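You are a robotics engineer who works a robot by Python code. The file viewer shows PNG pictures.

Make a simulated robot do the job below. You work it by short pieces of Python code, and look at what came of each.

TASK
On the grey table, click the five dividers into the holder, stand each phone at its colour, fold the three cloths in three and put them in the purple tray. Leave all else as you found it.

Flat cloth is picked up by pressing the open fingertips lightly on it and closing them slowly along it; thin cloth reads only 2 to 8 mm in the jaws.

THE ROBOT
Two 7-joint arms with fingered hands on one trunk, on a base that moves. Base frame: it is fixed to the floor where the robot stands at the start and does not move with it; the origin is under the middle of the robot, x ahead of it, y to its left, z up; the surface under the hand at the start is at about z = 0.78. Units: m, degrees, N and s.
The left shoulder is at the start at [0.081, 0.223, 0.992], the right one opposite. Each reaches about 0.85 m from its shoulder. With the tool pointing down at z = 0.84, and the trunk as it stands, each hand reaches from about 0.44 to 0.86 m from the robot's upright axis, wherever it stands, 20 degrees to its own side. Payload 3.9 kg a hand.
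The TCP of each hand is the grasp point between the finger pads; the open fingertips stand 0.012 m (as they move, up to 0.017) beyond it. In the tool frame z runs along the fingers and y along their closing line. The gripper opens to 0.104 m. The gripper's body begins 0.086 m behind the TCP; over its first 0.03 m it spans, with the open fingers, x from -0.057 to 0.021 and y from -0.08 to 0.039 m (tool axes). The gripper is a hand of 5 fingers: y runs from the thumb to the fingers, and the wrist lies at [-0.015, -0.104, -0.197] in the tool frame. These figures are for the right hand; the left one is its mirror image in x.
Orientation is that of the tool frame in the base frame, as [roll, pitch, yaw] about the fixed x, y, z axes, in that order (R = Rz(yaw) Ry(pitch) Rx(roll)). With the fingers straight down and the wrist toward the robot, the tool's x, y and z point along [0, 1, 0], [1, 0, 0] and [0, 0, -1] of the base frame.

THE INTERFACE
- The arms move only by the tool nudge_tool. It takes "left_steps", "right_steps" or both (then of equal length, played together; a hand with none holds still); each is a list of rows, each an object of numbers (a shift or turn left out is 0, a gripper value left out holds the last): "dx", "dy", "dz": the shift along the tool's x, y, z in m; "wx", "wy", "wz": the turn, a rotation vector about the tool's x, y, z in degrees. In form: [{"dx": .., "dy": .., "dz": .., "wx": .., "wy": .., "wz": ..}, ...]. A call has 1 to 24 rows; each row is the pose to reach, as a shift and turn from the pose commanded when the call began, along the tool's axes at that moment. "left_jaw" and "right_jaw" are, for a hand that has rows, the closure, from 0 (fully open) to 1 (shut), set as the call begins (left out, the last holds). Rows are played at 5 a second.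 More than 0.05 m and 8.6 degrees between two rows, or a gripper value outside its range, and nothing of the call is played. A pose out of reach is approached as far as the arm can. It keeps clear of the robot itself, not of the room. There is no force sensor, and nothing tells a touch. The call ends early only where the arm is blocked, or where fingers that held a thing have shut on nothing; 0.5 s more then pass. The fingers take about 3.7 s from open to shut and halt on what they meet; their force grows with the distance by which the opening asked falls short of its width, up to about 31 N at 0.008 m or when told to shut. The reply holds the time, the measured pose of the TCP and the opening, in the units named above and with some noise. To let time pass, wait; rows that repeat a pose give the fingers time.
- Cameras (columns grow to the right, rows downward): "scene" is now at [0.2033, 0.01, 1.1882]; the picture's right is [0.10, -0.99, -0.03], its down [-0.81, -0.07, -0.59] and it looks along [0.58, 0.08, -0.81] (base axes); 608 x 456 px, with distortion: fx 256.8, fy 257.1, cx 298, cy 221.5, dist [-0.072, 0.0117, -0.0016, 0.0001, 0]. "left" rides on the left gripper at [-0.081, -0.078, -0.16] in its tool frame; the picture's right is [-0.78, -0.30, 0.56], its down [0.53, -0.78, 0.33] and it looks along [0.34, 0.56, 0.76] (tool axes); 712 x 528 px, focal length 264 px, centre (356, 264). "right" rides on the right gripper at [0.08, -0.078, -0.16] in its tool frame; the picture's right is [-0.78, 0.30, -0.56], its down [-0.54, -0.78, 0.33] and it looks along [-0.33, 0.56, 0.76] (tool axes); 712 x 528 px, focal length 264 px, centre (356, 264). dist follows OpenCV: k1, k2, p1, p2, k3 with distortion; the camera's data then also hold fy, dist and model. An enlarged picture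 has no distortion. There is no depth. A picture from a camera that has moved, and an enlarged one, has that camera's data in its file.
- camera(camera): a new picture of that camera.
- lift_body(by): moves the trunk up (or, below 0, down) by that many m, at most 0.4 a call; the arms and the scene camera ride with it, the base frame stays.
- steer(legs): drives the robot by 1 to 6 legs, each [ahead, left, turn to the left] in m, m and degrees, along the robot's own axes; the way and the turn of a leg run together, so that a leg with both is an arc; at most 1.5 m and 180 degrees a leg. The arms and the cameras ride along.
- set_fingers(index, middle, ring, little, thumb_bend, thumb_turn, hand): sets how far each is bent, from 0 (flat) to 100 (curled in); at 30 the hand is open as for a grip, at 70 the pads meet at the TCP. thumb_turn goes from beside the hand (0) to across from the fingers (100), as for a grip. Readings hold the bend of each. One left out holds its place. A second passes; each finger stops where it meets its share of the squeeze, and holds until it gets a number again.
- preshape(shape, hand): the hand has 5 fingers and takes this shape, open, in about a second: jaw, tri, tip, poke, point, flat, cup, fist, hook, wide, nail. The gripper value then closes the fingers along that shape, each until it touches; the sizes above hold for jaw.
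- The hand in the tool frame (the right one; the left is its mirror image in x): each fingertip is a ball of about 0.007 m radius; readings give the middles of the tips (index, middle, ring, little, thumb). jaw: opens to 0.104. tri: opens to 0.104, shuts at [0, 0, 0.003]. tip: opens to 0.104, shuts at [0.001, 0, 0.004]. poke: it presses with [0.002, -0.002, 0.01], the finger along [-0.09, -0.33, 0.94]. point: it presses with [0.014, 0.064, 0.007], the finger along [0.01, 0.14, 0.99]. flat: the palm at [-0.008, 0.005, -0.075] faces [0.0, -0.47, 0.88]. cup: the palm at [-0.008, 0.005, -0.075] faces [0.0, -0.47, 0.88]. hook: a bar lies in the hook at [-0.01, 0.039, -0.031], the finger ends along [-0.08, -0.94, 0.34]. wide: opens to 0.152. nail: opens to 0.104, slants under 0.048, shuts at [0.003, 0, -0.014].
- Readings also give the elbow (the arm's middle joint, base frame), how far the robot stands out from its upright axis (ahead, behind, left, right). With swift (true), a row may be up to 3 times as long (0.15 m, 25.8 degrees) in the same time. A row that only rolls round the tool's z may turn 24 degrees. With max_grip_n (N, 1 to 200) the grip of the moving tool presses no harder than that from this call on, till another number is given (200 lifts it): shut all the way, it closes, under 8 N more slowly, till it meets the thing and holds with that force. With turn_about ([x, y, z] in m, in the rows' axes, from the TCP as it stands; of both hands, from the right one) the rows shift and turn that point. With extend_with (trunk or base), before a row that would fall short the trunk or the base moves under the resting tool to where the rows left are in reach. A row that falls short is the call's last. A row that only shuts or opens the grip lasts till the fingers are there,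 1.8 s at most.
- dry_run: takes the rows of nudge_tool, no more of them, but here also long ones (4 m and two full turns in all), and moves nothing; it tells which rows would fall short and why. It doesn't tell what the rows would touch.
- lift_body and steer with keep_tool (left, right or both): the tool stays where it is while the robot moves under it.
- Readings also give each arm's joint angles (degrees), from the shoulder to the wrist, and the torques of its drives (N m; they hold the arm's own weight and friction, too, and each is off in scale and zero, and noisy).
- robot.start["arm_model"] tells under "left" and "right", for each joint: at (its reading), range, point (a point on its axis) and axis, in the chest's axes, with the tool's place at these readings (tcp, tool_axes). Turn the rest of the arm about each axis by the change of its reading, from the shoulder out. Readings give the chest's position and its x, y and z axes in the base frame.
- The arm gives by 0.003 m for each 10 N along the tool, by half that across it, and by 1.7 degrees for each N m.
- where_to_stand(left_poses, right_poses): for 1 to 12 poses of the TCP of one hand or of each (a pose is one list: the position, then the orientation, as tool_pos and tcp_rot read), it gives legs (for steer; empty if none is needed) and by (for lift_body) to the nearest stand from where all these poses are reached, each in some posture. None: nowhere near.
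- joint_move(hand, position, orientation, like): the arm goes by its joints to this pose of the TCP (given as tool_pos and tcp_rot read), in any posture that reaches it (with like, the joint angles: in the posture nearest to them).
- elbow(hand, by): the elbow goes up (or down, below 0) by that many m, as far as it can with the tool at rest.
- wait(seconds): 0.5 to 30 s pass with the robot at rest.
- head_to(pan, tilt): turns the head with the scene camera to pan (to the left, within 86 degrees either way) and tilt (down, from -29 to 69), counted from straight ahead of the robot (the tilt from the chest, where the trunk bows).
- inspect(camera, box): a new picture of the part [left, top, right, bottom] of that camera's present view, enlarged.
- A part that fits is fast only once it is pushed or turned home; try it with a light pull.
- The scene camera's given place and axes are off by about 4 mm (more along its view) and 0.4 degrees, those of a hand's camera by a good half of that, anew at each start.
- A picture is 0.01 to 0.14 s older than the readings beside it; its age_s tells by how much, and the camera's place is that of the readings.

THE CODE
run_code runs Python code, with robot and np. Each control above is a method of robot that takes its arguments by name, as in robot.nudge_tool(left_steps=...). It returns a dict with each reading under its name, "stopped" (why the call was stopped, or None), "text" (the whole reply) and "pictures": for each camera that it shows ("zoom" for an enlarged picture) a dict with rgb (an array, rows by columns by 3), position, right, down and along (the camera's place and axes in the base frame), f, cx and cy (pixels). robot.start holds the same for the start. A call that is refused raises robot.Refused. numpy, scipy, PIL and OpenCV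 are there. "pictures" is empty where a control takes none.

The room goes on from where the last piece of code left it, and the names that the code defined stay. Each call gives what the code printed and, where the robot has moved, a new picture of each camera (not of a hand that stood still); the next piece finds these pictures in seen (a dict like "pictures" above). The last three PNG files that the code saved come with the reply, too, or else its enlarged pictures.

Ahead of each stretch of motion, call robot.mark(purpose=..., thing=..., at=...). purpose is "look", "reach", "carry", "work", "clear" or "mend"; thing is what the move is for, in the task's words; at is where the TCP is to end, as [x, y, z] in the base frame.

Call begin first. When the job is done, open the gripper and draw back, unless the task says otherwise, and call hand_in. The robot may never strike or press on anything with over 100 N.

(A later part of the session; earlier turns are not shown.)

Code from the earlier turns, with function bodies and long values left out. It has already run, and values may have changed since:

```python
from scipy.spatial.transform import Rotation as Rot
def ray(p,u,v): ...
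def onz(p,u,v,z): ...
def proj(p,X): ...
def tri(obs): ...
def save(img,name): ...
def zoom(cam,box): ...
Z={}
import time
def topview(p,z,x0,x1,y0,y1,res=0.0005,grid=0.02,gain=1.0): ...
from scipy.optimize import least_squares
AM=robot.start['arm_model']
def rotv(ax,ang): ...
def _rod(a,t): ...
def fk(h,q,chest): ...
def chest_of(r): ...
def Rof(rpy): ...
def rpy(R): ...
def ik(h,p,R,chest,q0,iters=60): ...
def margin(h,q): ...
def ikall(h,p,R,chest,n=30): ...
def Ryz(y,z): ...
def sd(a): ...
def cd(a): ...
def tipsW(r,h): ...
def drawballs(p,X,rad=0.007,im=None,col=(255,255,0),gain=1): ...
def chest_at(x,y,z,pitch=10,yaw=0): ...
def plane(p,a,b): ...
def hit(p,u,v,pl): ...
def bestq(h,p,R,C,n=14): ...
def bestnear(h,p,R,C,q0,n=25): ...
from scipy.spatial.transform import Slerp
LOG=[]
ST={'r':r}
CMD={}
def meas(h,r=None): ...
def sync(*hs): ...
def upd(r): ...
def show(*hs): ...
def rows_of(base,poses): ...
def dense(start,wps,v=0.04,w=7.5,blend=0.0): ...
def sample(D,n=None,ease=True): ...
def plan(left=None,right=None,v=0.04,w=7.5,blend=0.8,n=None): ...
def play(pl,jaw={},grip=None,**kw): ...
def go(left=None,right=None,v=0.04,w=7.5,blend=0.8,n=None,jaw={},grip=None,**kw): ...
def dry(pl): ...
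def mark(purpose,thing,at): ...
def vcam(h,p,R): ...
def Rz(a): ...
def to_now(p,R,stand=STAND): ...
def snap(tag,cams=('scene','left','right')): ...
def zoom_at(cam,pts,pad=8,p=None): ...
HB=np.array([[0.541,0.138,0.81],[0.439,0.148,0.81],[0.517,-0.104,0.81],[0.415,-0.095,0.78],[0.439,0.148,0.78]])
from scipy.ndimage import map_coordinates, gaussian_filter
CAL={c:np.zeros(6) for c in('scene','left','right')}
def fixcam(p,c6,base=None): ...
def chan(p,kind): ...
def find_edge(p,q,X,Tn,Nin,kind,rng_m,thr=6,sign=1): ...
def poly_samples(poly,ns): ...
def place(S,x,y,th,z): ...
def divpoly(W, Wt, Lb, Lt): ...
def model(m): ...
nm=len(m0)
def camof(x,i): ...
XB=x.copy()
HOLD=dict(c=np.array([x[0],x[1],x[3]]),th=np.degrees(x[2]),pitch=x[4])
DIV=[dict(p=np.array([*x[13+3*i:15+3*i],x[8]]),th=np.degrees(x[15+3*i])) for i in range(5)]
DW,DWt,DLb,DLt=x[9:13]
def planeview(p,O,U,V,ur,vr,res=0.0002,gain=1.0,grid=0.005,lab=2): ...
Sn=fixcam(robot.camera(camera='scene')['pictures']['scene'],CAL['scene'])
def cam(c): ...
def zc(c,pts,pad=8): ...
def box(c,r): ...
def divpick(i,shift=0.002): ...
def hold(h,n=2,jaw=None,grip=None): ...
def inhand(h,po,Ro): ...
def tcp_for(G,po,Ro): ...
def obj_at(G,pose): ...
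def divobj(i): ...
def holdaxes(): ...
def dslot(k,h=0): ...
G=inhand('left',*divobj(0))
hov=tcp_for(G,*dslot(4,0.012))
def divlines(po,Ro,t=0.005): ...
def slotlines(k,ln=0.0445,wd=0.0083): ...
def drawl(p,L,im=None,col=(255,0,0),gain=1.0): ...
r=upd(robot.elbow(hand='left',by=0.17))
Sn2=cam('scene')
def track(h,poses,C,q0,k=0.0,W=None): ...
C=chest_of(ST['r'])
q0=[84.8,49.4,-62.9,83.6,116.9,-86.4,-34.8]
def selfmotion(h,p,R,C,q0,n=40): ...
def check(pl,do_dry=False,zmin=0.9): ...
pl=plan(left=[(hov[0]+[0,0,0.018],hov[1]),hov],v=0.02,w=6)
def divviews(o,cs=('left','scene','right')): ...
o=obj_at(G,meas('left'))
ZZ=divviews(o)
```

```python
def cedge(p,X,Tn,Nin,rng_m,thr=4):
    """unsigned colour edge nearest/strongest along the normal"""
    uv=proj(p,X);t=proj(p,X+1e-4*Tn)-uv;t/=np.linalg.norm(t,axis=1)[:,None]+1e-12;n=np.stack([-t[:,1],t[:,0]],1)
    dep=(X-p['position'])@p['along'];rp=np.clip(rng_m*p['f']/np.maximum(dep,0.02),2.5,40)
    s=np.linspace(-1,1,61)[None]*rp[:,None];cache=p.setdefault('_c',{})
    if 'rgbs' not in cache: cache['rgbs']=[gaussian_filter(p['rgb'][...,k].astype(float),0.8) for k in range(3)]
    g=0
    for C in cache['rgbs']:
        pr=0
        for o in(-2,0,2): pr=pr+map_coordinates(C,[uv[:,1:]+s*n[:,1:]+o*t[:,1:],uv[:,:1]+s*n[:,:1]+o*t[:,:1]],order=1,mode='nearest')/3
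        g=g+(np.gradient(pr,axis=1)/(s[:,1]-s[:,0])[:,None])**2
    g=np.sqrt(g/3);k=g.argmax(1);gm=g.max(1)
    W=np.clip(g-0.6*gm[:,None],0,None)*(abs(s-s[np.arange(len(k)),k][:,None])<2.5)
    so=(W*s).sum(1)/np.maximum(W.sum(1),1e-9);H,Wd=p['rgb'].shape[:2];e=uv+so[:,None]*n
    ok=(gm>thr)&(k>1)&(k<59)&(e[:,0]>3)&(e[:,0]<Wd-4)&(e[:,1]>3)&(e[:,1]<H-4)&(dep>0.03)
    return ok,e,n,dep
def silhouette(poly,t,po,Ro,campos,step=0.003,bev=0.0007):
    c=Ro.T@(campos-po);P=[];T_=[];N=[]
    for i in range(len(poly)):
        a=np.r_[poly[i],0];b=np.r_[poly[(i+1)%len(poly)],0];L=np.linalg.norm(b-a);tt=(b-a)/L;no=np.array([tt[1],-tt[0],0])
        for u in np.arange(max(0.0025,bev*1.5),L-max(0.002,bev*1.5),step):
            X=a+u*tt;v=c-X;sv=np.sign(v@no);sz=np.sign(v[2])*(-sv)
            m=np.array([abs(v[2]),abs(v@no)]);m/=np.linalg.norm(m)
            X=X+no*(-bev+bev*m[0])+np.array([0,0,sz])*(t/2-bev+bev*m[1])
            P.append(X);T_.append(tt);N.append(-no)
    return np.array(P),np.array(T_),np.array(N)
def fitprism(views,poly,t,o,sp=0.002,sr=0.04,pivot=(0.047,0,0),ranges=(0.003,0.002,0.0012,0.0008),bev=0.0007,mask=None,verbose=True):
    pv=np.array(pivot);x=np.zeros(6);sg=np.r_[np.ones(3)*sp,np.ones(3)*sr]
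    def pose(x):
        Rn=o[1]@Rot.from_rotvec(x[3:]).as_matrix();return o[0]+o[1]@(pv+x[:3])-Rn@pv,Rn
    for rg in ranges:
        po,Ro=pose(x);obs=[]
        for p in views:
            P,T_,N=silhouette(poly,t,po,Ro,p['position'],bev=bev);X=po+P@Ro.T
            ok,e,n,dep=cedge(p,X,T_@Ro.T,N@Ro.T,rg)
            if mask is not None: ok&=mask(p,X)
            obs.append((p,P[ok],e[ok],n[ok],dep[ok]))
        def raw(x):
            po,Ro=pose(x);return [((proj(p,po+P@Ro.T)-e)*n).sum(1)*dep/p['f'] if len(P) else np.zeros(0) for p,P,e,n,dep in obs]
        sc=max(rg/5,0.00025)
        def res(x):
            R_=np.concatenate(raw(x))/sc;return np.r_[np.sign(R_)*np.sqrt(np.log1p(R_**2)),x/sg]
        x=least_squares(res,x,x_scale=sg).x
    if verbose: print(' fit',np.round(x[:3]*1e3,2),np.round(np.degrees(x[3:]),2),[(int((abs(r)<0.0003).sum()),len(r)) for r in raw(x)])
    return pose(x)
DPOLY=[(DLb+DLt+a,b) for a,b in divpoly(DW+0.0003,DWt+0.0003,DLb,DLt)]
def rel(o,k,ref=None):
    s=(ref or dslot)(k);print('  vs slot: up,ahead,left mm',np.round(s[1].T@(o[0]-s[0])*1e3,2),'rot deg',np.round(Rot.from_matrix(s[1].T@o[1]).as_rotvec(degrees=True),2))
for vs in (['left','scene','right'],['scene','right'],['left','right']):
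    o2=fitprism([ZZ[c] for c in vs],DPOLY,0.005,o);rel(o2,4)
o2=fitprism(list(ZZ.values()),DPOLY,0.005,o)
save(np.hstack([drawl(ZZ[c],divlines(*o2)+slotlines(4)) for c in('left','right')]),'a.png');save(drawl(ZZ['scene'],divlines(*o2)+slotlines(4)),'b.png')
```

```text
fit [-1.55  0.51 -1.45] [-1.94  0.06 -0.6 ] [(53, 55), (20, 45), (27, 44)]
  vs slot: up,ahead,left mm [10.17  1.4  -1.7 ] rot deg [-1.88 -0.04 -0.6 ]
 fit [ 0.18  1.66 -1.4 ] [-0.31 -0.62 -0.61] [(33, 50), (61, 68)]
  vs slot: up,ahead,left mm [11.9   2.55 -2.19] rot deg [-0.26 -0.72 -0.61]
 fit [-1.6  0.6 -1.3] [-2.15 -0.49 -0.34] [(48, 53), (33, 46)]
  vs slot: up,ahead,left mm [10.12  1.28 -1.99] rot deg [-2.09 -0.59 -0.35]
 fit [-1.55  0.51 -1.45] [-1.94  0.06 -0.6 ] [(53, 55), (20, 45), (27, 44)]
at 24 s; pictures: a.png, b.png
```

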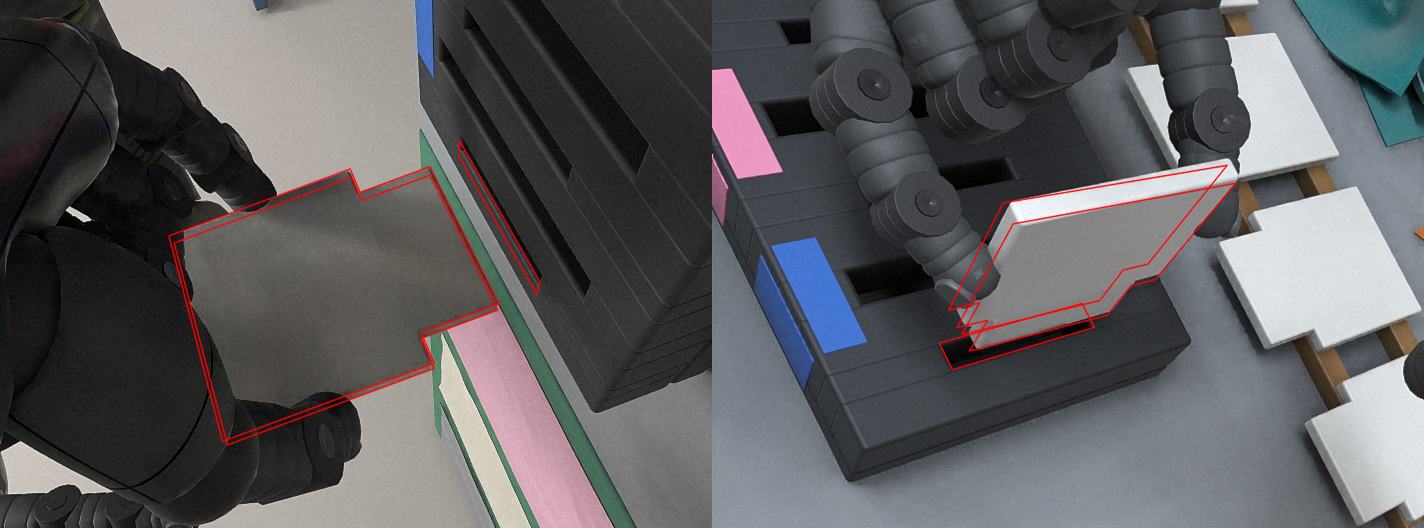

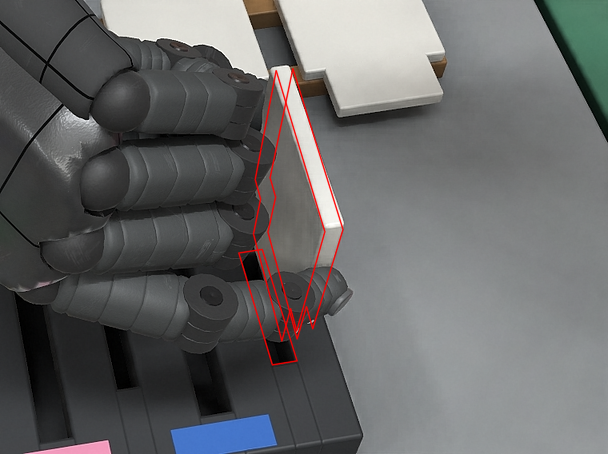

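```python
o2=fitprism([ZZ['scene'],ZZ['right']],DPOLY,0.005,o);G=inhand('left',*o2)
def force(h,r0,r1=None):
    r1=r1 or ST['r'];pp,RR,pts,axs=fk(h,r1[h+'_joint angles'],chest_of(r1));J=np.cross(axs,pp-pts)
    dt=np.array(r1[h+'_joint torques'])-r0[h+'_joint torques'];w=np.array([1,1,1,1,3,3,3.])
    return np.round(np.linalg.lstsq(J*w[:,None],dt*w,rcond=None)[0],1)
T_=lambda h:tcp_for(G,*dslot(4,h))
play({'left':[T_(0.008),T_(0.004),T_(0.002),T_(-0.001),T_(-0.005),T_(-0.010),T_(-0.014)]})
show('left');rfree=ST['r'];print(rfree['left_fingertips'][0],rfree['left_fingertips'][4],rfree['left_joint torques'],rfree['left_elbow'])
o=obj_at(G,CMD['left']);ZZ=divviews(o)
def above(p,X): return X[:,2]>HOLD['c'][2]+0.001
o2=fitprism([ZZ['scene'],ZZ['right']],DPOLY,0.005,o,mask=above);rel(o2,4)
save(np.hstack([drawl(ZZ[c],divlines(*o2)+slotlines(4)) for c in('left','right')]),'a.png');save(drawl(ZZ['scene'],divlines(*o2)+slotlines(4)),'b.png')
```

```text
fit [ 0.18  1.66 -1.4 ] [-0.31 -0.62 -0.61] [(33, 50), (61, 68)]
left t 26.5 pos [ 0.4667 -0.0791  0.8463] err_mm [0.5 0.5 0.1] rot_err [-0.2 -0.1 -0.1] w 0.051 q [85.6, 41.2, -75.0, 107.6, 139.3, -56.5, -142.7] bend [50.0, 100.0, 100.0, 100.0, 52.0, 100.0]
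[-0.0013, 0.0326, 0.0042] [-0.0012, -0.0345, 0.0026] [8.99, 1.49, 9.54, 1.09, 1.03, 0.44, 0.13] [0.536, 0.382, 0.913]
 fit [-0.02  0.06  0.85] [ 0.11 -2.43  0.76] [(27, 37), (45, 50)]
  vs slot: up,ahead,left mm [-13.98  -0.56  -1.14] rot deg [ 0.11 -2.43  0.76]
at 27 s; pictures: scene, left, a.png, b.png
```

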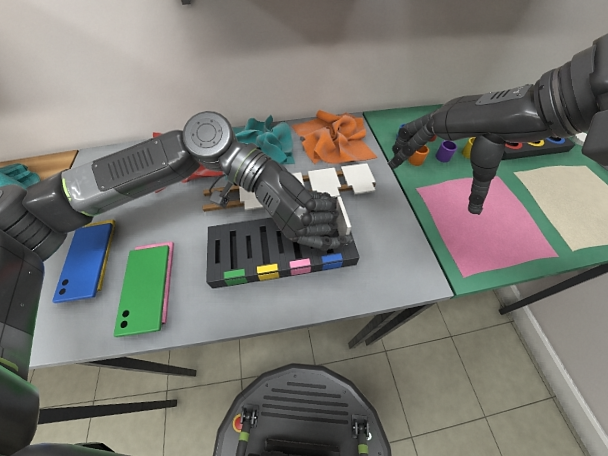

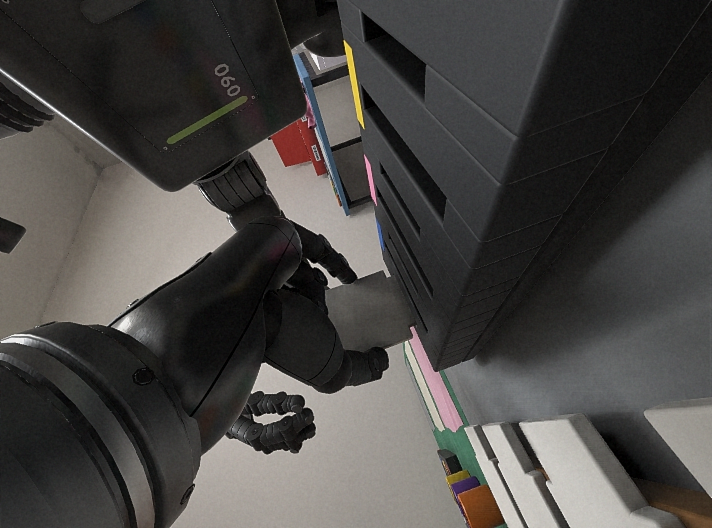

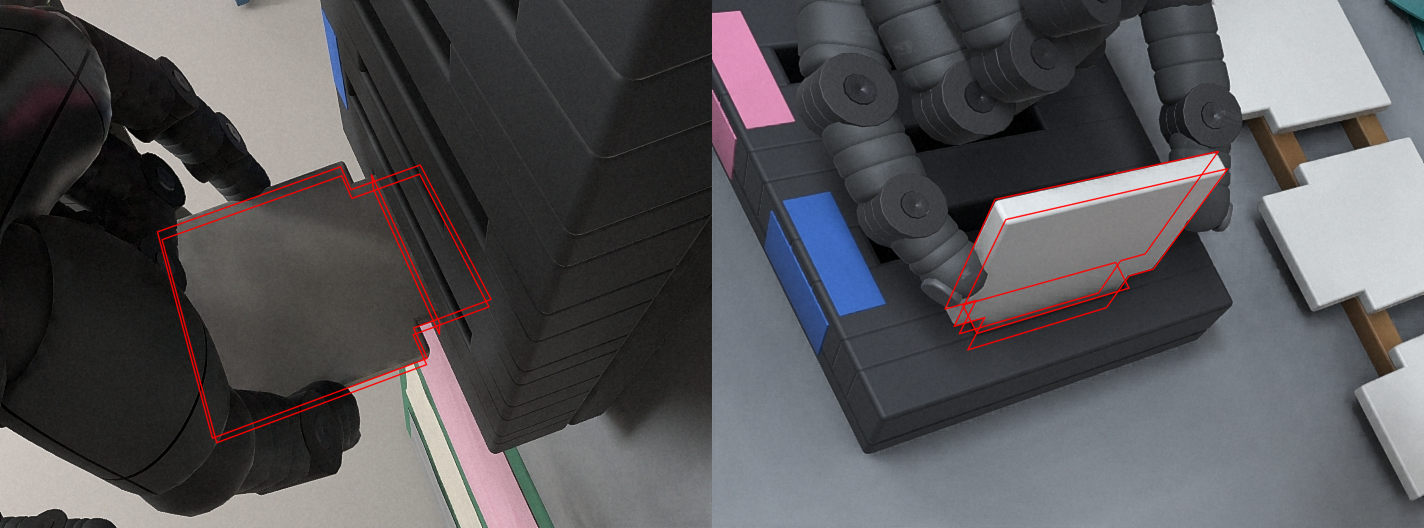

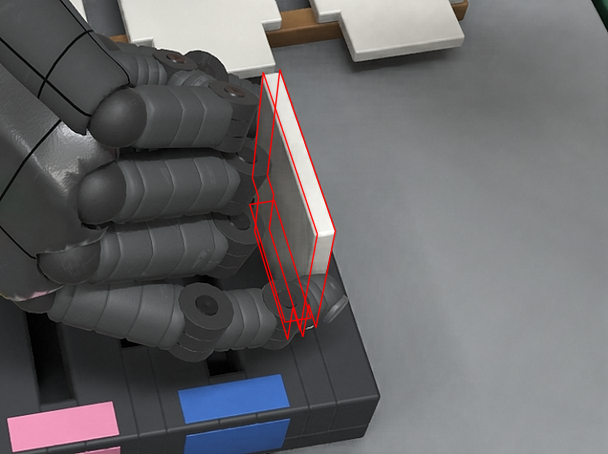

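```python
mark('work','first divider',T_(-0.0204)[0])
play({'left':[T_(-0.016),T_(-0.018),T_(-0.020),T_(-0.022)]},{'left':1.0},grip=30)
def report(k):
    global ZZ,o2
    show('left');r=ST['r'];print(r['left_fingertips'][0],r['left_fingertips'][4],r['left_elbow'],'F',force('left',rfree))
    ZZ=divviews(o2)
    o=dslot(k,-0.019)
    o2=fitprism([ZZ['scene'],ZZ['right']],DPOLY,0.005,o,mask=above);rel(o2,k)
    zz=zc('left',box(dslot(k,0.004)[0],0.025),2)
    save(np.hstack([np.clip(zz['rgb']*1.8,0,255),drawl(ZZ['right'],divlines(*o2)+slotlines(k))]),'a.png')
report(4)
```

```text
left t 27.6 pos [ 0.4672 -0.0789  0.8399] err_mm [1.  0.7 1.7] rot_err [-0.4 -0.3 -0.1] w 0.0445 q [84.7, 41.1, -74.9, 107.3, 138.8, -56.5, -143.5] bend [50.0, 100.0, 100.0, 100.0, 56.0, 100.0]
[0.0025, 0.0331, 0.0034] [0.001, -0.0323, 0.0034] [0.535, 0.382, 0.9091] F [-1.1  0.7 -3.9]
 fit [0.77 0.48 0.36] [ 0.19 -1.94  1.15] [(31, 41), (43, 48)]
  vs slot: up,ahead,left mm [-18.19  -0.47  -1.23] rot deg [ 0.19 -1.94  1.15]
at 28 s; pictures: scene, left, a.png
```

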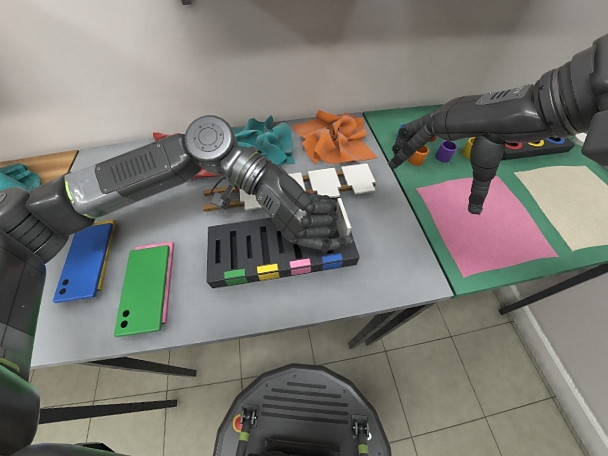

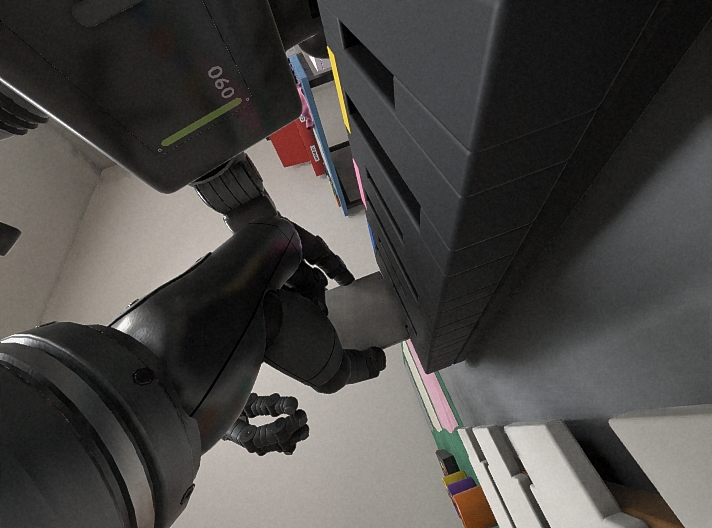

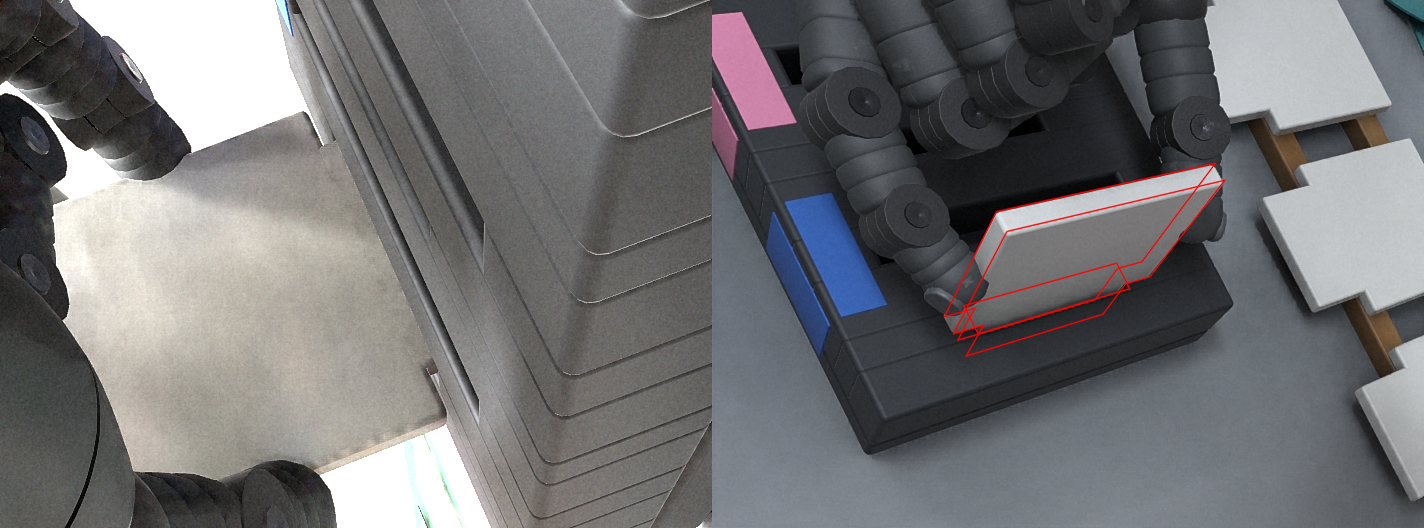

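```python
def smset(h,p,R,C,q0):
    return selfmotion(h,p,R,C,q0,9)
t0=time.time();res_=[]
Gn=inhand('left',*tuple(obj_at(G,CMD['left'])))
qi=[70,45,-55,106,125,-70,-135];qp=[90,35,-80,75,122,-80,-35]
for dz in(0.0,0.07,0.14):
  for bx in(0.05,0.12):
    for by in(0.1,0.17,0.24,0.31):
      for yaw in(-10,-20,-32):
        C=chest_at(bx+0.045*cd(yaw),by+0.045*sd(yaw),1.001+dz,14.6,yaw);row=[]
        for k in(3,0):
            S_=smset('left',*tcp_for(G,*dslot(k,-0.018)),C,qi)
            okz=[s for s in S_ if s[0]>=0.91];row.append(max([s[1] for s in okz]) if okz else -1)
        for i in(1,4):
            S_=smset('left',*divpick(i),C,qp);okz=[s for s in S_ if s[0]>=0.91];row.append(max([s[1] for s in okz]) if okz else -1)
        res_.append((min(row),dz,bx,by,yaw,row))
res_.sort(reverse=True)
for x_ in res_[:14]: print(x_)
print(time.time()-t0)
```

```text
(22, 0.07, 0.12, 0.24, -32, [36, 22, 50, 22])
(18, 0.07, 0.12, 0.17, -32, [26, 18, 50, 40])
(18, 0.0, 0.12, 0.24, -32, [30, 18, 48, 24])
(17, 0.14, 0.12, 0.17, -32, [26, 17, 54, 37])
(17, 0.0, 0.12, 0.17, -20, [26, 20, 44, 17])
(17, 0.0, 0.12, 0.1, -20, [23, 17, 42, 33])
(17, 0.0, 0.05, 0.17, -32, [21, 17, 39, 33])
(16, 0.07, 0.12, 0.17, -20, [28, 20, 48, 16])
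(16, 0.07, 0.05, 0.17, -32, [23, 16, 44, 31])
(15, 0.14, 0.12, 0.24, -32, [31, 21, 54, 15])
(15, 0.07, 0.12, 0.1, -20, [27, 15, 47, 32])
(15, 0.0, 0.12, 0.17, -32, [23, 15, 45, 41])
(15, 0.0, 0.12, 0.1, -10, [22, 18, 38, 15])
(15, 0.0, 0.05, 0.1, -20, [18, 15, 36, 24])
4.191690444946289
at 28 s; pictures: none, as the robot has not moved
```

```python
mark('clear','first divider',CMD['left'][0]+[0,0,0.13])
play({'left':[T_(-0.0185)]*3},{'left':0.31},grip=15)
show('left')
r=upd(robot.lift_body(by=0.13,keep_tool='right'))
sync();show();print(r['chest position'],r['chest axes'],r['trunk travel left (down, up)'],r['left_elbow'],r['right_elbow'])
```

```text
left t 28.7 pos [ 0.4667 -0.0791  0.8411] err_mm [ 0.5  0.5 -0.6] rot_err [-0.2 -0.1 -0.2] w 0.0723 q [84.8, 41.1, -74.8, 107.4, 138.8, -56.6, -143.1] bend [41.0, 97.0, 100.0, 100.0, 43.0, 100.0]
left t 31.2 pos [ 0.4668 -0.0788  0.9709] err_mm [0. 0. 0.] rot_err [0. 0. 0.] w 0.0714 q [49.7, 21.0, -35.8, 93.9, 111.2, -86.3, -132.4] bend [42.0, 93.0, 95.0, 96.0, 42.0, 100.0]
right t 31.2 pos [ 0.4395 -0.1911  0.9308] err_mm [0. 0. 0.] rot_err [0. 0. 0.] w 0.1037 q [69.0, 55.2, -61.5, 120.4, -106.0, 67.2, -168.3] bend [30.0, 30.0, 30.0, 30.0, 30.0, 97.0]
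[0.0726, 0.1002, 1.1403] [[0.9356, -0.3464, -0.069], [0.3473, 0.9378, 0.0008], [0.0644, -0.0247, 0.9976]] [-0.255, 0.137] [0.443, 0.315, 0.934] [0.117, -0.429, 1.062]
at 31 s; pictures: scene, left
```

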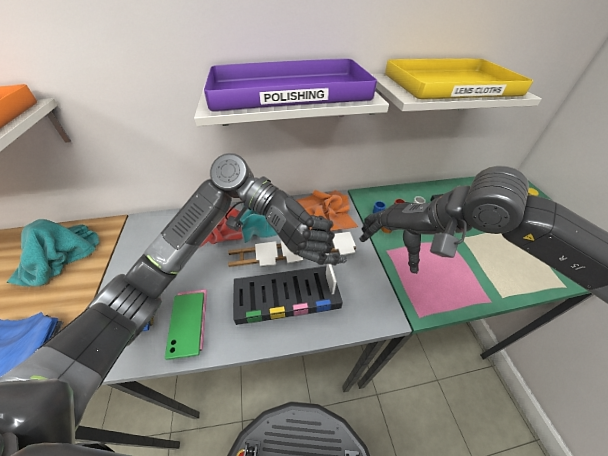

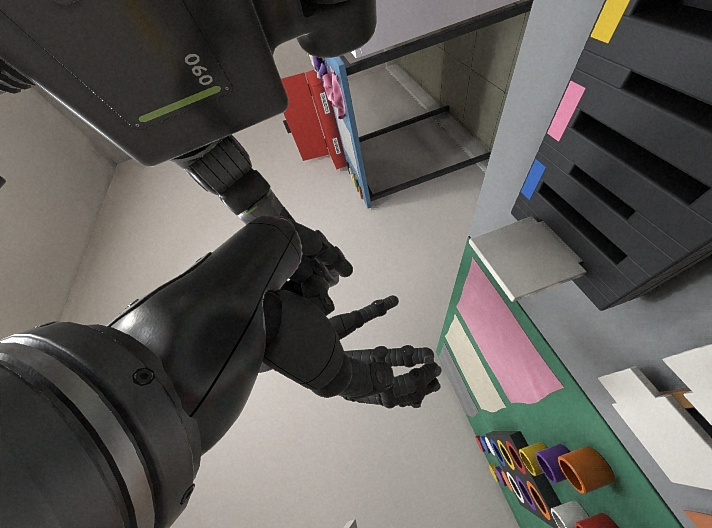

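```python
def pen(h,q,m0=25):
    rg=np.array(AM[h]['range']);m=np.minimum(q-rg[:,0],rg[:,1]-q);return (np.clip(m0-m,0,None)**2).sum()
def track(h,poses,C,q0,**kw):
    q=np.array(q0,float);out=[]
    for p,R in poses:
        q,ok=ik(h,p,R,C,q)
        if ok and pen(h,q)>0:
            pp,RR,pts,axs=fk(h,q,C);nv=np.linalg.svd(np.r_[np.cross(axs,pp-pts).T,axs.T])[2][-1]
            best=min([q+nv*s for s in(0,-2,2,-5,5)],key=lambda z:pen(h,z)+1e-3*np.abs(z-q).sum());q,ok=ik(h,p,R,C,best)
        out.append((q.copy(),fk(h,q,C)[2][3],ok))
    return out
G0=(lambda pr,o:(pr[1].T@(o[0]-pr[0]),pr[1].T@o[1]))(divpick(0,0.0003),divobj(0))
print(G0[0],G[0],Rot.from_matrix(G0[1].T@G[1]).as_rotvec(degrees=True))
def carry_wps(start,hov):
    p,R=start;mid=(0.55*p+0.45*hov[0]);mid[2]=0.895
    Rm=Slerp([0,1],Rot.from_matrix([R,hov[1]]))(0.55).as_matrix()
    return [(p+[0,0,0.035],R),(mid,Rm),(hov[0]+[0,0,0.02],hov[1]),hov]
def back_wps(start,pick):
    p,R=start;mid=0.5*(p+pick[0]);mid[2]=0.885
    Rm=Slerp([0,1],Rot.from_matrix([R,pick[1]]))(0.5).as_matrix()
    return [(p+0.025*holdaxes()[1]+[0,0,0.035],R),(mid,Rm),(pick[0]+[0,0,0.04],pick[1]),(pick[0]+[0,0,0.012],pick[1])]
def simseq(C,q,start,first=1):
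    out=[]
    for i in range(first,5):
        pk=divpick(i);hv=tcp_for(G,*dslot(4-i,0.012));en=tcp_for(G,*dslot(4-i,-0.017))
        P_=sample(dense(start,back_wps(start,pk)+[pk],0.03,7,0.8))+sample(dense(pk,carry_wps(pk,hv)+[en],0.025,7,0.8))
        o=track('left',P_,C,q);E=np.array([e for _,e,_ in o]);q=o[-1][0];start=en
        out.append((round(E[:,2].min(),3),round(min(margin('left',z) for z,_,_ in o)),all(k for _,_,k in o),np.round(E[-1],2).tolist()))
    return out
Cn=chest_of(ST['r']);b=ST['r']['robot x, y, heading']
def moved(C,b,bx,by,yaw):
    Q=Rz(yaw-b[2]);return (np.array([bx,by,0])+Q@(C[0]-[b[0],b[1],0]),Q@C[1])
for bx,by,yaw in((b[0],b[1],b[2]),(0.14,0.1,-20),(0.15,0.17,-30),(0.15,0.2,-32),(0.17,0.15,-25)):
    C=moved(Cn,b,bx,by,yaw)
    for q0 in ([49.7,21,-35.8,93.9,111.2,-86.3,-132.4],[85,41,-75,107,139,-56,-143]):
        q,ok=ik('left',*CMD['left'],C,q0);print((bx,by,yaw),round(fk('left',q,C)[2][3][2],3),simseq(C,q,CMD['left']))
```

```text
[-0.0434  0.0003  0.0226] [-0.0426 -0.0023  0.0247] [-0.2555 -0.7181 -0.6066]
(0.0823, 0.0965, -20.4) 0.935 [(np.float64(0.885), 21, True, [0.39, 0.35, 0.89]), (np.float64(0.891), 19, True, [0.38, 0.39, 0.9]), (np.float64(0.902), 16, True, [0.37, 0.43, 0.91]), (np.float64(0.913), 5, False, [0.36, 0.47, 0.92])]
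(0.0823, 0.0965, -20.4) 1.058 [(np.float64(0.945), 14, True, [0.43, 0.39, 0.95]), (np.float64(0.906), 16, True, [0.39, 0.4, 0.91]), (np.float64(0.902), 15, True, [0.37, 0.43, 0.91]), (np.float64(0.914), 5, False, [0.36, 0.47, 0.92])]
(0.14, 0.1, -20) 0.918 [(np.float64(0.884), 25, True, [0.43, 0.38, 0.88]), (np.float64(0.875), 24, True, [0.4, 0.41, 0.88]), (np.float64(0.879), 20, True, [0.39, 0.45, 0.89]), (np.float64(0.894), 12, True, [0.4, 0.51, 0.94])]
(0.14, 0.1, -20) 1.056 [(np.float64(0.956), 16, True, [0.49, 0.42, 0.96]), (np.float64(0.919), 18, True, [0.44, 0.44, 0.92]), (np.float64(0.891), 20, True, [0.39, 0.45, 0.89]), (np.float64(0.896), 12, True, [0.4, 0.5, 0.93])]
(0.15, 0.17, -30) 0.917 [(np.float64(0.879), 30, True, [0.48, 0.41, 0.88]), (np.float64(0.883), 28, True, [0.47, 0.45, 0.89]), (np.float64(0.891), 24, True, [0.45, 0.49, 0.89]), (np.float64(0.897), 17, True, [0.45, 0.55, 0.93])]
(0.15, 0.17, -30) 1.06 [(np.float64(0.961), 20, True, [0.55, 0.43, 0.96]), (np.float64(0.944), 21, True, [0.52, 0.48, 0.94]), (np.float64(0.927), 20, True, [0.48, 0.51, 0.93]), (np.float64(0.925), 15, True, [0.46, 0.55, 0.95])]
(0.15, 0.2, -32) 0.92 [(np.float64(0.879), 31, True, [0.49, 0.41, 0.88]), (np.float64(0.882), 29, True, [0.48, 0.46, 0.88]), (np.float64(0.887), 26, True, [0.47, 0.51, 0.9]), (np.float64(0.901), 0, False, [0.56, 0.23, 1.01])]
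(0.15, 0.2, -32) 1.06 [(np.float64(0.963), 21, True, [0.56, 0.43, 0.96]), (np.float64(0.944), 22, True, [0.53, 0.48, 0.94]), (np.float64(0.929), 22, True, [0.5, 0.52, 0.93]), (np.float64(0.926), 0, False, [0.56, 0.23, 1.01])]
(0.17, 0.15, -25) 0.913 [(np.float64(0.876), 31, True, [0.47, 0.41, 0.88]), (np.float64(0.879), 28, True, [0.46, 0.45, 0.88]), (np.float64(0.887), 25, True, [0.44, 0.49, 0.89]), (np.float64(0.892), 16, True, [0.44, 0.54, 0.93])]
(0.17, 0.15, -25) 1.058 [(np.float64(0.959), 21, True, [0.55, 0.43, 0.96]), (np.float64(0.941), 21, True, [0.51, 0.48, 0.94]), (np.float64(0.926), 20, True, [0.47, 0.51, 0.93]), (np.float64(0.923), 14, True, [0.45, 0.55, 0.95])]
at 31 s; pictures: none, as the robot has not moved
```

```python
def drive(bx,by,yaw,**kw):
    b=ST['r']['robot x, y, heading'];th=yaw-b[2]
    d=Rz(-b[2]-th/2)@(np.array([bx,by,0])-[b[0],b[1],0])/np.sinc(np.radians(th/2)/np.pi)
    r=upd(robot.steer(legs=[[float(d[0]),float(d[1]),float(th)]],**kw));sync();print('base',r['robot x, y, heading'],r['chest position']);return r
Z['tray2']=fixcam(zoom('scene',[185,45,395,135]),CAL['scene'])
mark('reach','second divider',divpick(1)[0])
drive(0.15,0.17,-30)
r=upd(robot.elbow(hand='left',by=0.12));show();print(r['left_elbow'])
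r=upd(robot.head_to(pan=8,tilt=54))
def register(c,verbose=True):
    """shift of camera c that best fits the holder's labels in its present view"""
    z=zc(c,HB,6);m=XB[:nm].copy();m[:4]=*HOLD['c'][:2],np.radians(HOLD['th']),HOLD['c'][2]
    X,Tn,N=[a[:48] for a in model(m)];x=np.zeros(6)
    for rg in(0.003,0.0015):
        ok,e,n,dep=find_edge(z,fixcam(z,x),X,Tn,N,'chroma',rg,4)
        def res(x):
            R_=((proj(fixcam(z,x),X[ok])-e[ok])*n[ok]).sum(1)*dep[ok]/z['f']/0.0002
            return np.r_[np.sign(R_)*np.sqrt(np.log1p(R_**2)),x[:3]/0.001,x[3:]/0.001]
        s=least_squares(res,x,x_scale=0.001);x=s.x
    if verbose: print(c,'register',ok.sum(),np.round(x*1e3,2),np.round(np.median(abs(s.fun[:-6]))*0.2,3))
    return x
for c in('scene','right','left'): register(c)
```

```text
base [0.1499, 0.17, -30.1] [0.1413, 0.1746, 1.1401]
left t 34.5 pos [ 0.5008 -0.0674  0.9712] err_mm [0.5 0.  0. ] rot_err [-0.  -0.   0.1] w 0.0714 q [75.8, 36.3, -76.7, 94.1, 142.0, -62.5, -149.9] bend [42.0, 93.0, 95.0, 96.0, 42.0, 100.0]
right t 34.5 pos [ 0.4549 -0.1731  0.9315] err_mm [ 0.2  0.1 -0.1] rot_err [-0.   0.1 -0. ] w 0.1037 q [69.2, 55.2, -61.4, 120.5, -105.8, 67.3, -168.2] bend [30.0, 30.0, 30.0, 30.0, 30.0, 97.0]
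[0.603, 0.373, 1.056]
scene register 48 [ 0.19  0.01 -0.01  0.01  0.08 -0.13] 0.023
right register 48 [-0.08 -0.   -0.37  0.26 -0.25 -0.4 ] 0.017
left register 36 [ 0.06  1.25 -0.28 -0.25  0.14  0.06] 0.027
at 36 s; pictures: scene, right, left, 115_zoom.png, 117_zoom.png, 119_zoom.png
```

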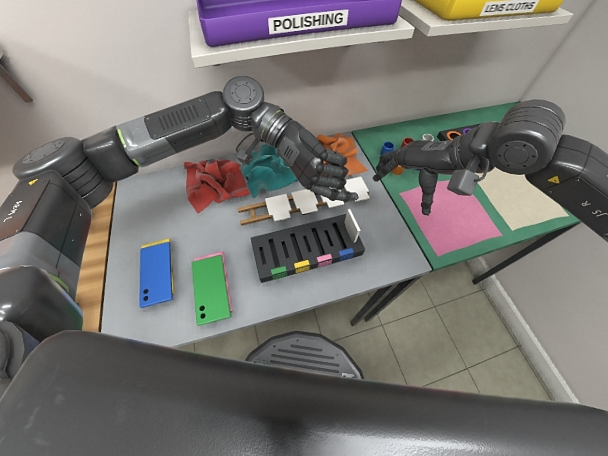

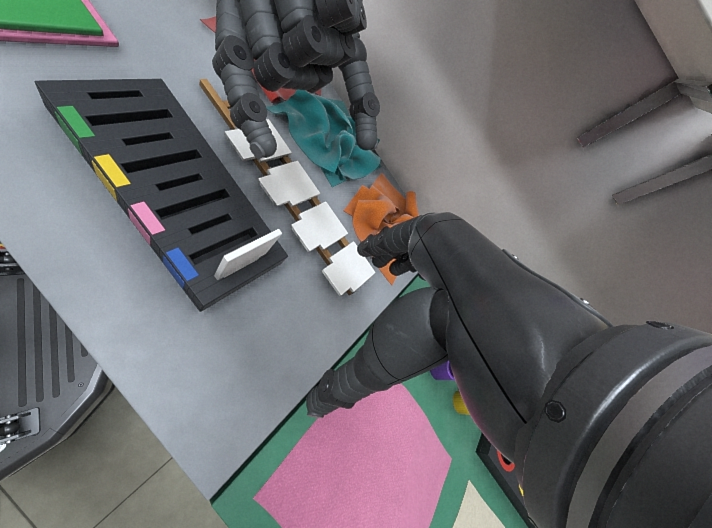

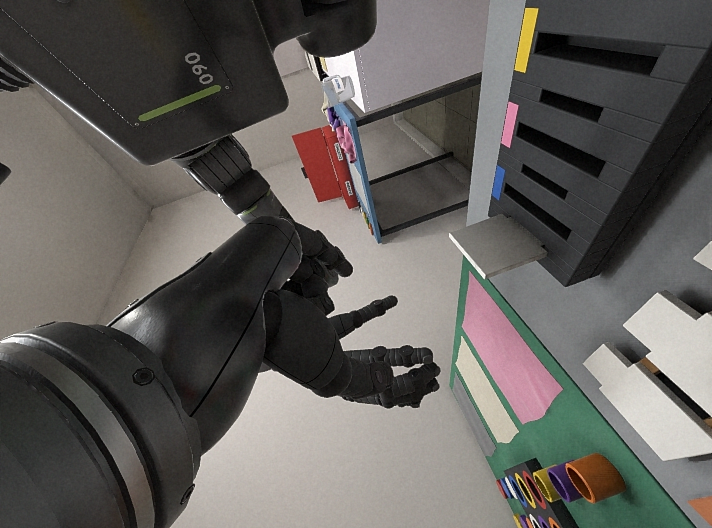

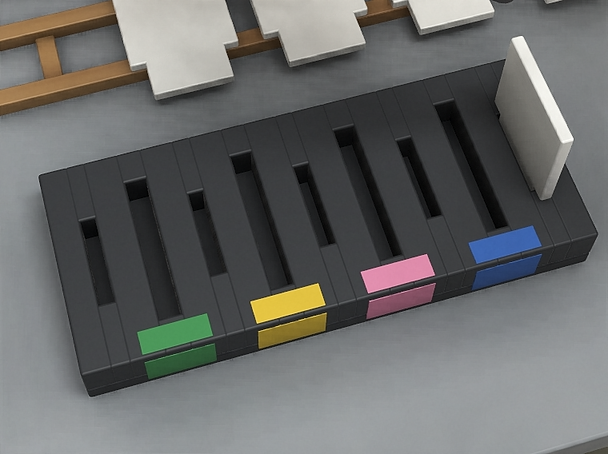

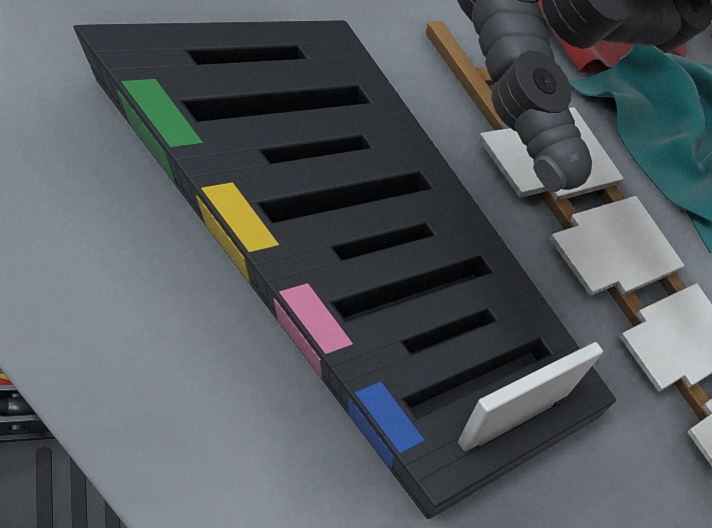

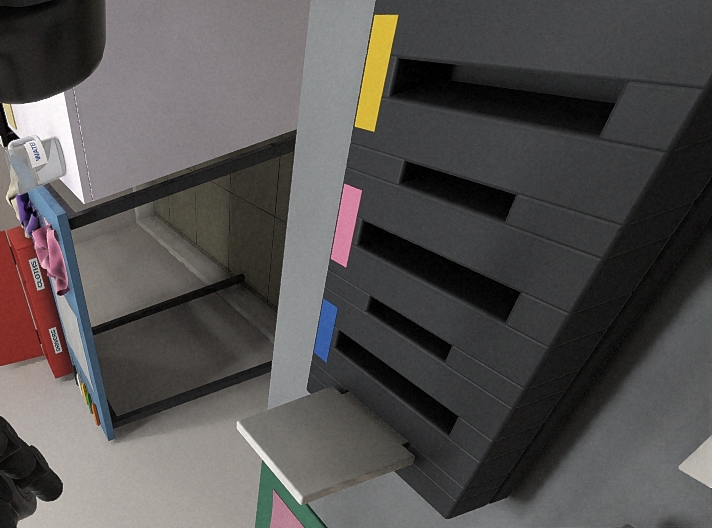

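```python
def locate_div(i):
    o=divobj(i);V=divviews(o,('scene','right'))
    o2=fitprism(list(V.values()),DPOLY,0.005,o,sp=np.array([0.002,0.002,0.0001]),sr=np.array([0.0005,0.0005,0.03]),ranges=(0.002,0.0012,0.0008))
    DIV[i]['th']=np.degrees(np.arctan2(o2[1][1,0],o2[1][0,0]));DIV[i]['p'][:2]=(o2[0]+(DLb+DLt)*o2[1][:,0])[:2]
NAMES=['first','second','third','fourth','fifth']
G1=G
def pick_div(i,wps):
    p,R=divpick(i);p=p-[0,0,0.0005]
    pl=plan(left=wps+[(p+[0,0,0.04],R),(p+[0,0,0.012],R)],v=0.03,w=7.5)
    pl['left']+=[(p+[0,0,z],R) for z in(0.007,0.003,0)]
    if not check(pl,zmin=0.905): return False
    mark('reach',NAMES[i]+' divider',p)
    r=play(pl,{'left':0.41})
    if r['stopped']: return False
    show('left')
    p2=divpick(i,0.0003)[0]-[0,0,0.0005]
    play({'left':[(p2,R)]*3},{'left':1.0},grip=15);show('left')
    return 0.046<ST['r']['left_gripper_width']<0.056
def carry_div(i):
    global G,ZZ,o2
    k=4-i;hv=tcp_for(G1,*dslot(k,0.010))
    pl=plan(left=carry_wps(CMD['left'],hv),v=0.025,w=7.5)
    if not check(pl,zmin=0.905): return False
    mark('carry',NAMES[i]+' divider',tcp_for(G1,*dslot(k,-0.018))[0])
    r=play(pl);show('left');print(r['left_elbow'])
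    o=obj_at(G1,CMD['left']);ZZ=divviews(o)
    o2=fitprism([ZZ['scene'],ZZ['right']],DPOLY,0.005,o);rel(o2,k);G=inhand('left',*o2)
    save(np.hstack([drawl(ZZ[c],divlines(*o2)+slotlines(k)) for c in('left','right')]),'a.png');save(drawl(ZZ['scene'],divlines(*o2)+slotlines(k)),'b.png')
    return not r['stopped']
locate_div(1);print(DIV[1])
if pick_div(1,[]): carry_div(1)
```

```text
fit [ 0.21 -0.57 -0.28] [ 0.   -0.03 -0.2 ] [(66, 81), (24, 70)]
{'p': array([0.644 , 0.0388, 0.7968]), 'th': np.float64(-5.7145990737192545)}
left 23 rows; elbow z min 1.040 end [0.6067 0.3912 1.0906] margin min 24 ok True q [  85.   40. -106.   78.  135.  -49.  -44.]
left t 40.5 pos [0.6187 0.0435 0.7971] err_mm [-0.   0.1  0.3] rot_err [0.  0.1 0.2] w 0.0611 q [87.3, 39.9, -110.7, 79.1, 138.2, -47.3, -45.9] bend [46.0, 93.0, 95.0, 96.0, 46.0, 100.0]
left t 41.6 pos [0.619  0.0419 0.7969] err_mm [0.5 0.2 0.1] rot_err [ 0.  -0.   0.2] w 0.0515 q [87.2, 39.6, -110.6, 78.9, 138.1, -47.3, -45.8] bend [50.0, 95.0, 97.0, 99.0, 50.0, 100.0]
left 20 rows; elbow z min 0.980 end [0.5588 0.4349 0.9802] margin min 23 ok True q [  53.   43.  -69.  105.  126.  -51. -149.]
left t 46.1 pos [ 0.4716 -0.0278  0.8704] err_mm [0.2 0.1 0.2] rot_err [-0.2 -0.1  0.1] w 0.0506 q [60.1, 45.0, -78.2, 106.2, 132.7, -46.0, -153.3] bend [50.0, 100.0, 100.0, 100.0, 51.0, 100.0]
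[0.574, 0.436, 1.004]
 fit [-0.19  0.36  0.65] [ 0.31 -0.62  1.18] [(30, 41), (64, 71)]
  vs slot: up,ahead,left mm [ 9.82 -0.6   0.14] rot deg [ 0.31 -0.62  1.18]
at 46 s; pictures: scene, left, a.png, b.png
```

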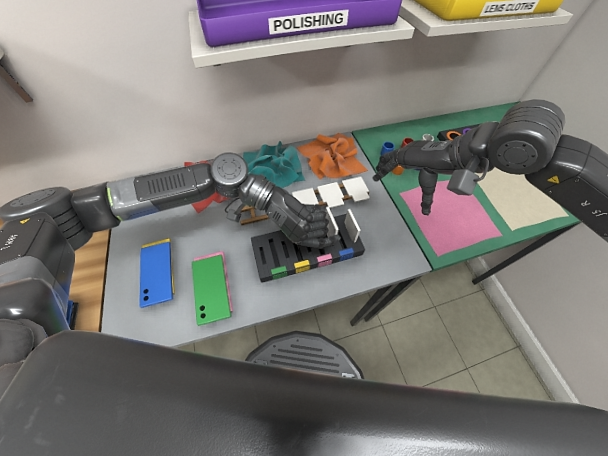

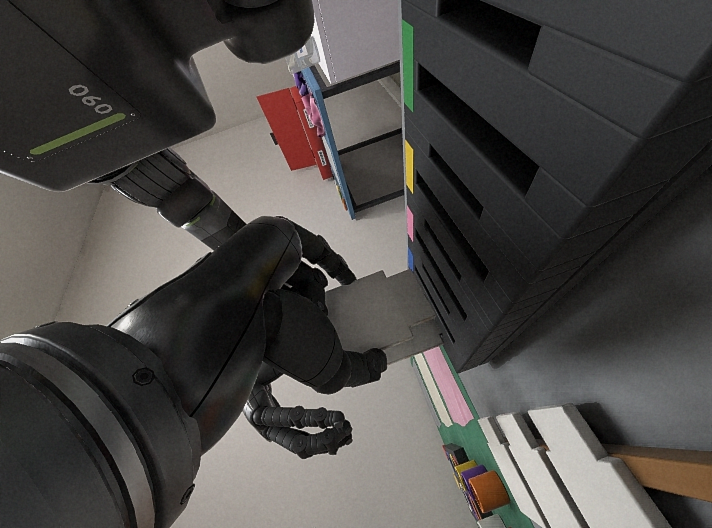

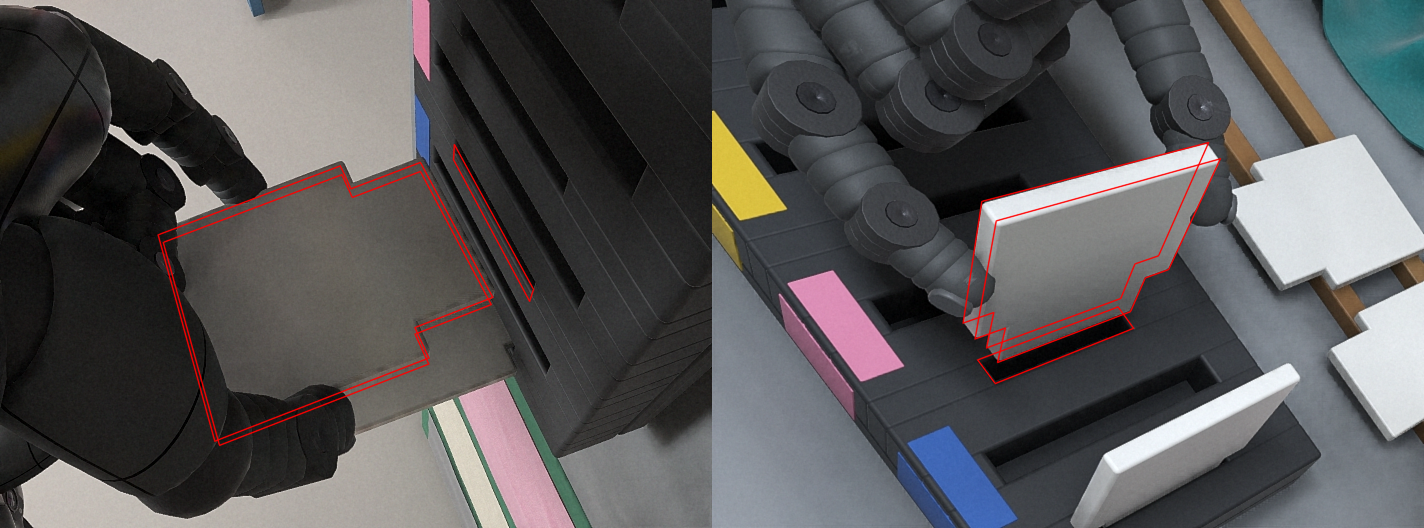

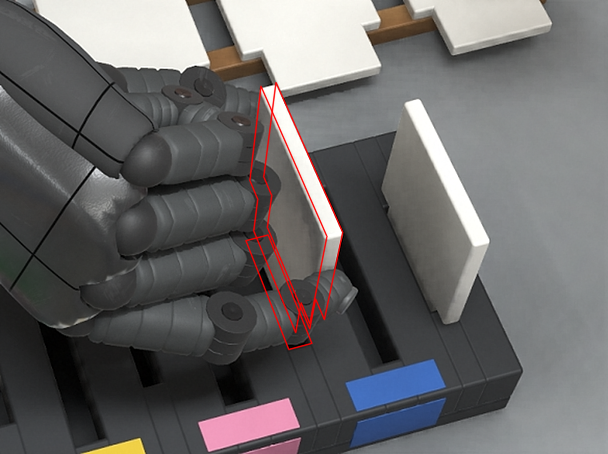

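```python
def insert_div(i):
    k=4-i;T_=lambda h:tcp_for(G,*dslot(k,h))
    r=play({'left':[T_(h) for h in(0.006,0.003,0.0,-0.004,-0.009,-0.014,-0.017,-0.018)]});show('left')
    V=divviews(dslot(k,-0.018),('scene','right'))
    o2=fitprism(list(V.values()),DPOLY,0.005,dslot(k,-0.018),mask=above);rel(o2,k)
    up=(o2[0]-dslot(k)[0])[2];e=np.linalg.norm(meas('left')[0]-CMD['left'][0])
    if r['stopped'] or up>-0.016 or e>0.002: print('not in');return False
    mark('clear',NAMES[i]+' divider',CMD['left'][0]+0.025*holdaxes()[1]+[0,0,0.035])
    play({'left':[CMD['left']]*2},{'left':0.31});return True
def next_div(i):
    pk=divpick(i);w=back_wps(CMD['left'],pk)[:2]
    return pick_div(i,w) and carry_div(i)
locate_div(2);print(DIV[2])
if insert_div(1): next_div(2)
```

```text
fit [ 0.05 -0.8   0.09] [-0.   -0.02 -0.56] [(37, 42), (15, 64)]
{'p': array([ 0.6369, -0.0331,  0.7968]), 'th': np.float64(-6.069278271314137)}
left t 47.9 pos [ 0.4714 -0.0283  0.8425] err_mm [0.4 0.2 0.1] rot_err [-0. -0. -0.] w 0.0506 q [57.6, 43.6, -78.6, 103.5, 130.7, -46.5, -155.8] bend [50.0, 100.0, 100.0, 100.0, 51.0, 100.0]
 fit [0.02 0.49 0.17] [ 0.17 -0.91 -0.16] [(29, 37), (43, 51)]
  vs slot: up,ahead,left mm [-17.97   0.62  -0.58] rot deg [ 0.17 -0.91 -0.16]
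left 23 rows; elbow z min 0.990 end [0.6051 0.329  1.0717] margin min 19 ok True q [  82.   29. -101.   69.  130.  -51.  -40.]
left t 54.6 pos [ 0.6122 -0.0284  0.7964] err_mm [ 0.6  0.  -0.4] rot_err [ 0.   0.1 -0.2] w 0.0614 q [85.9, 28.4, -108.2, 69.3, 138.1, -48.3, -43.1] bend [46.0, 93.0, 95.0, 96.0, 46.0, 100.0]
left t 55.7 pos [ 0.6113 -0.0299  0.7973] err_mm [-0.1  0.2  0.5] rot_err [ 0.   0.1 -0.3] w 0.0515 q [86.0, 28.3, -108.2, 69.4, 138.1, -48.2, -42.9] bend [51.0, 96.0, 98.0, 99.0, 49.0, 100.0]
left 20 rows; elbow z min 0.990 end [0.5452 0.4832 0.99  ] margin min 19 ok True q [  49.   52.  -66.  110.  129.  -53. -153.]
left t 60.2 pos [0.4771 0.0241 0.8705] err_mm [0.4 0.3 0.3] rot_err [-0.   0.2 -0.1] w 0.0509 q [53.6, 53.0, -71.9, 110.6, 133.0, -50.8, -155.7] bend [50.0, 100.0, 100.0, 100.0, 50.0, 100.0]
[0.555, 0.484, 1.006]
 fit [-0.58  1.01  0.81] [ 0.2  -0.24  1.98] [(27, 43), (71, 73)]
  vs slot: up,ahead,left mm [ 9.44 -0.61  0.61] rot deg [ 0.2  -0.24  1.98]
at 60 s; pictures: scene, left, a.png, b.png
```

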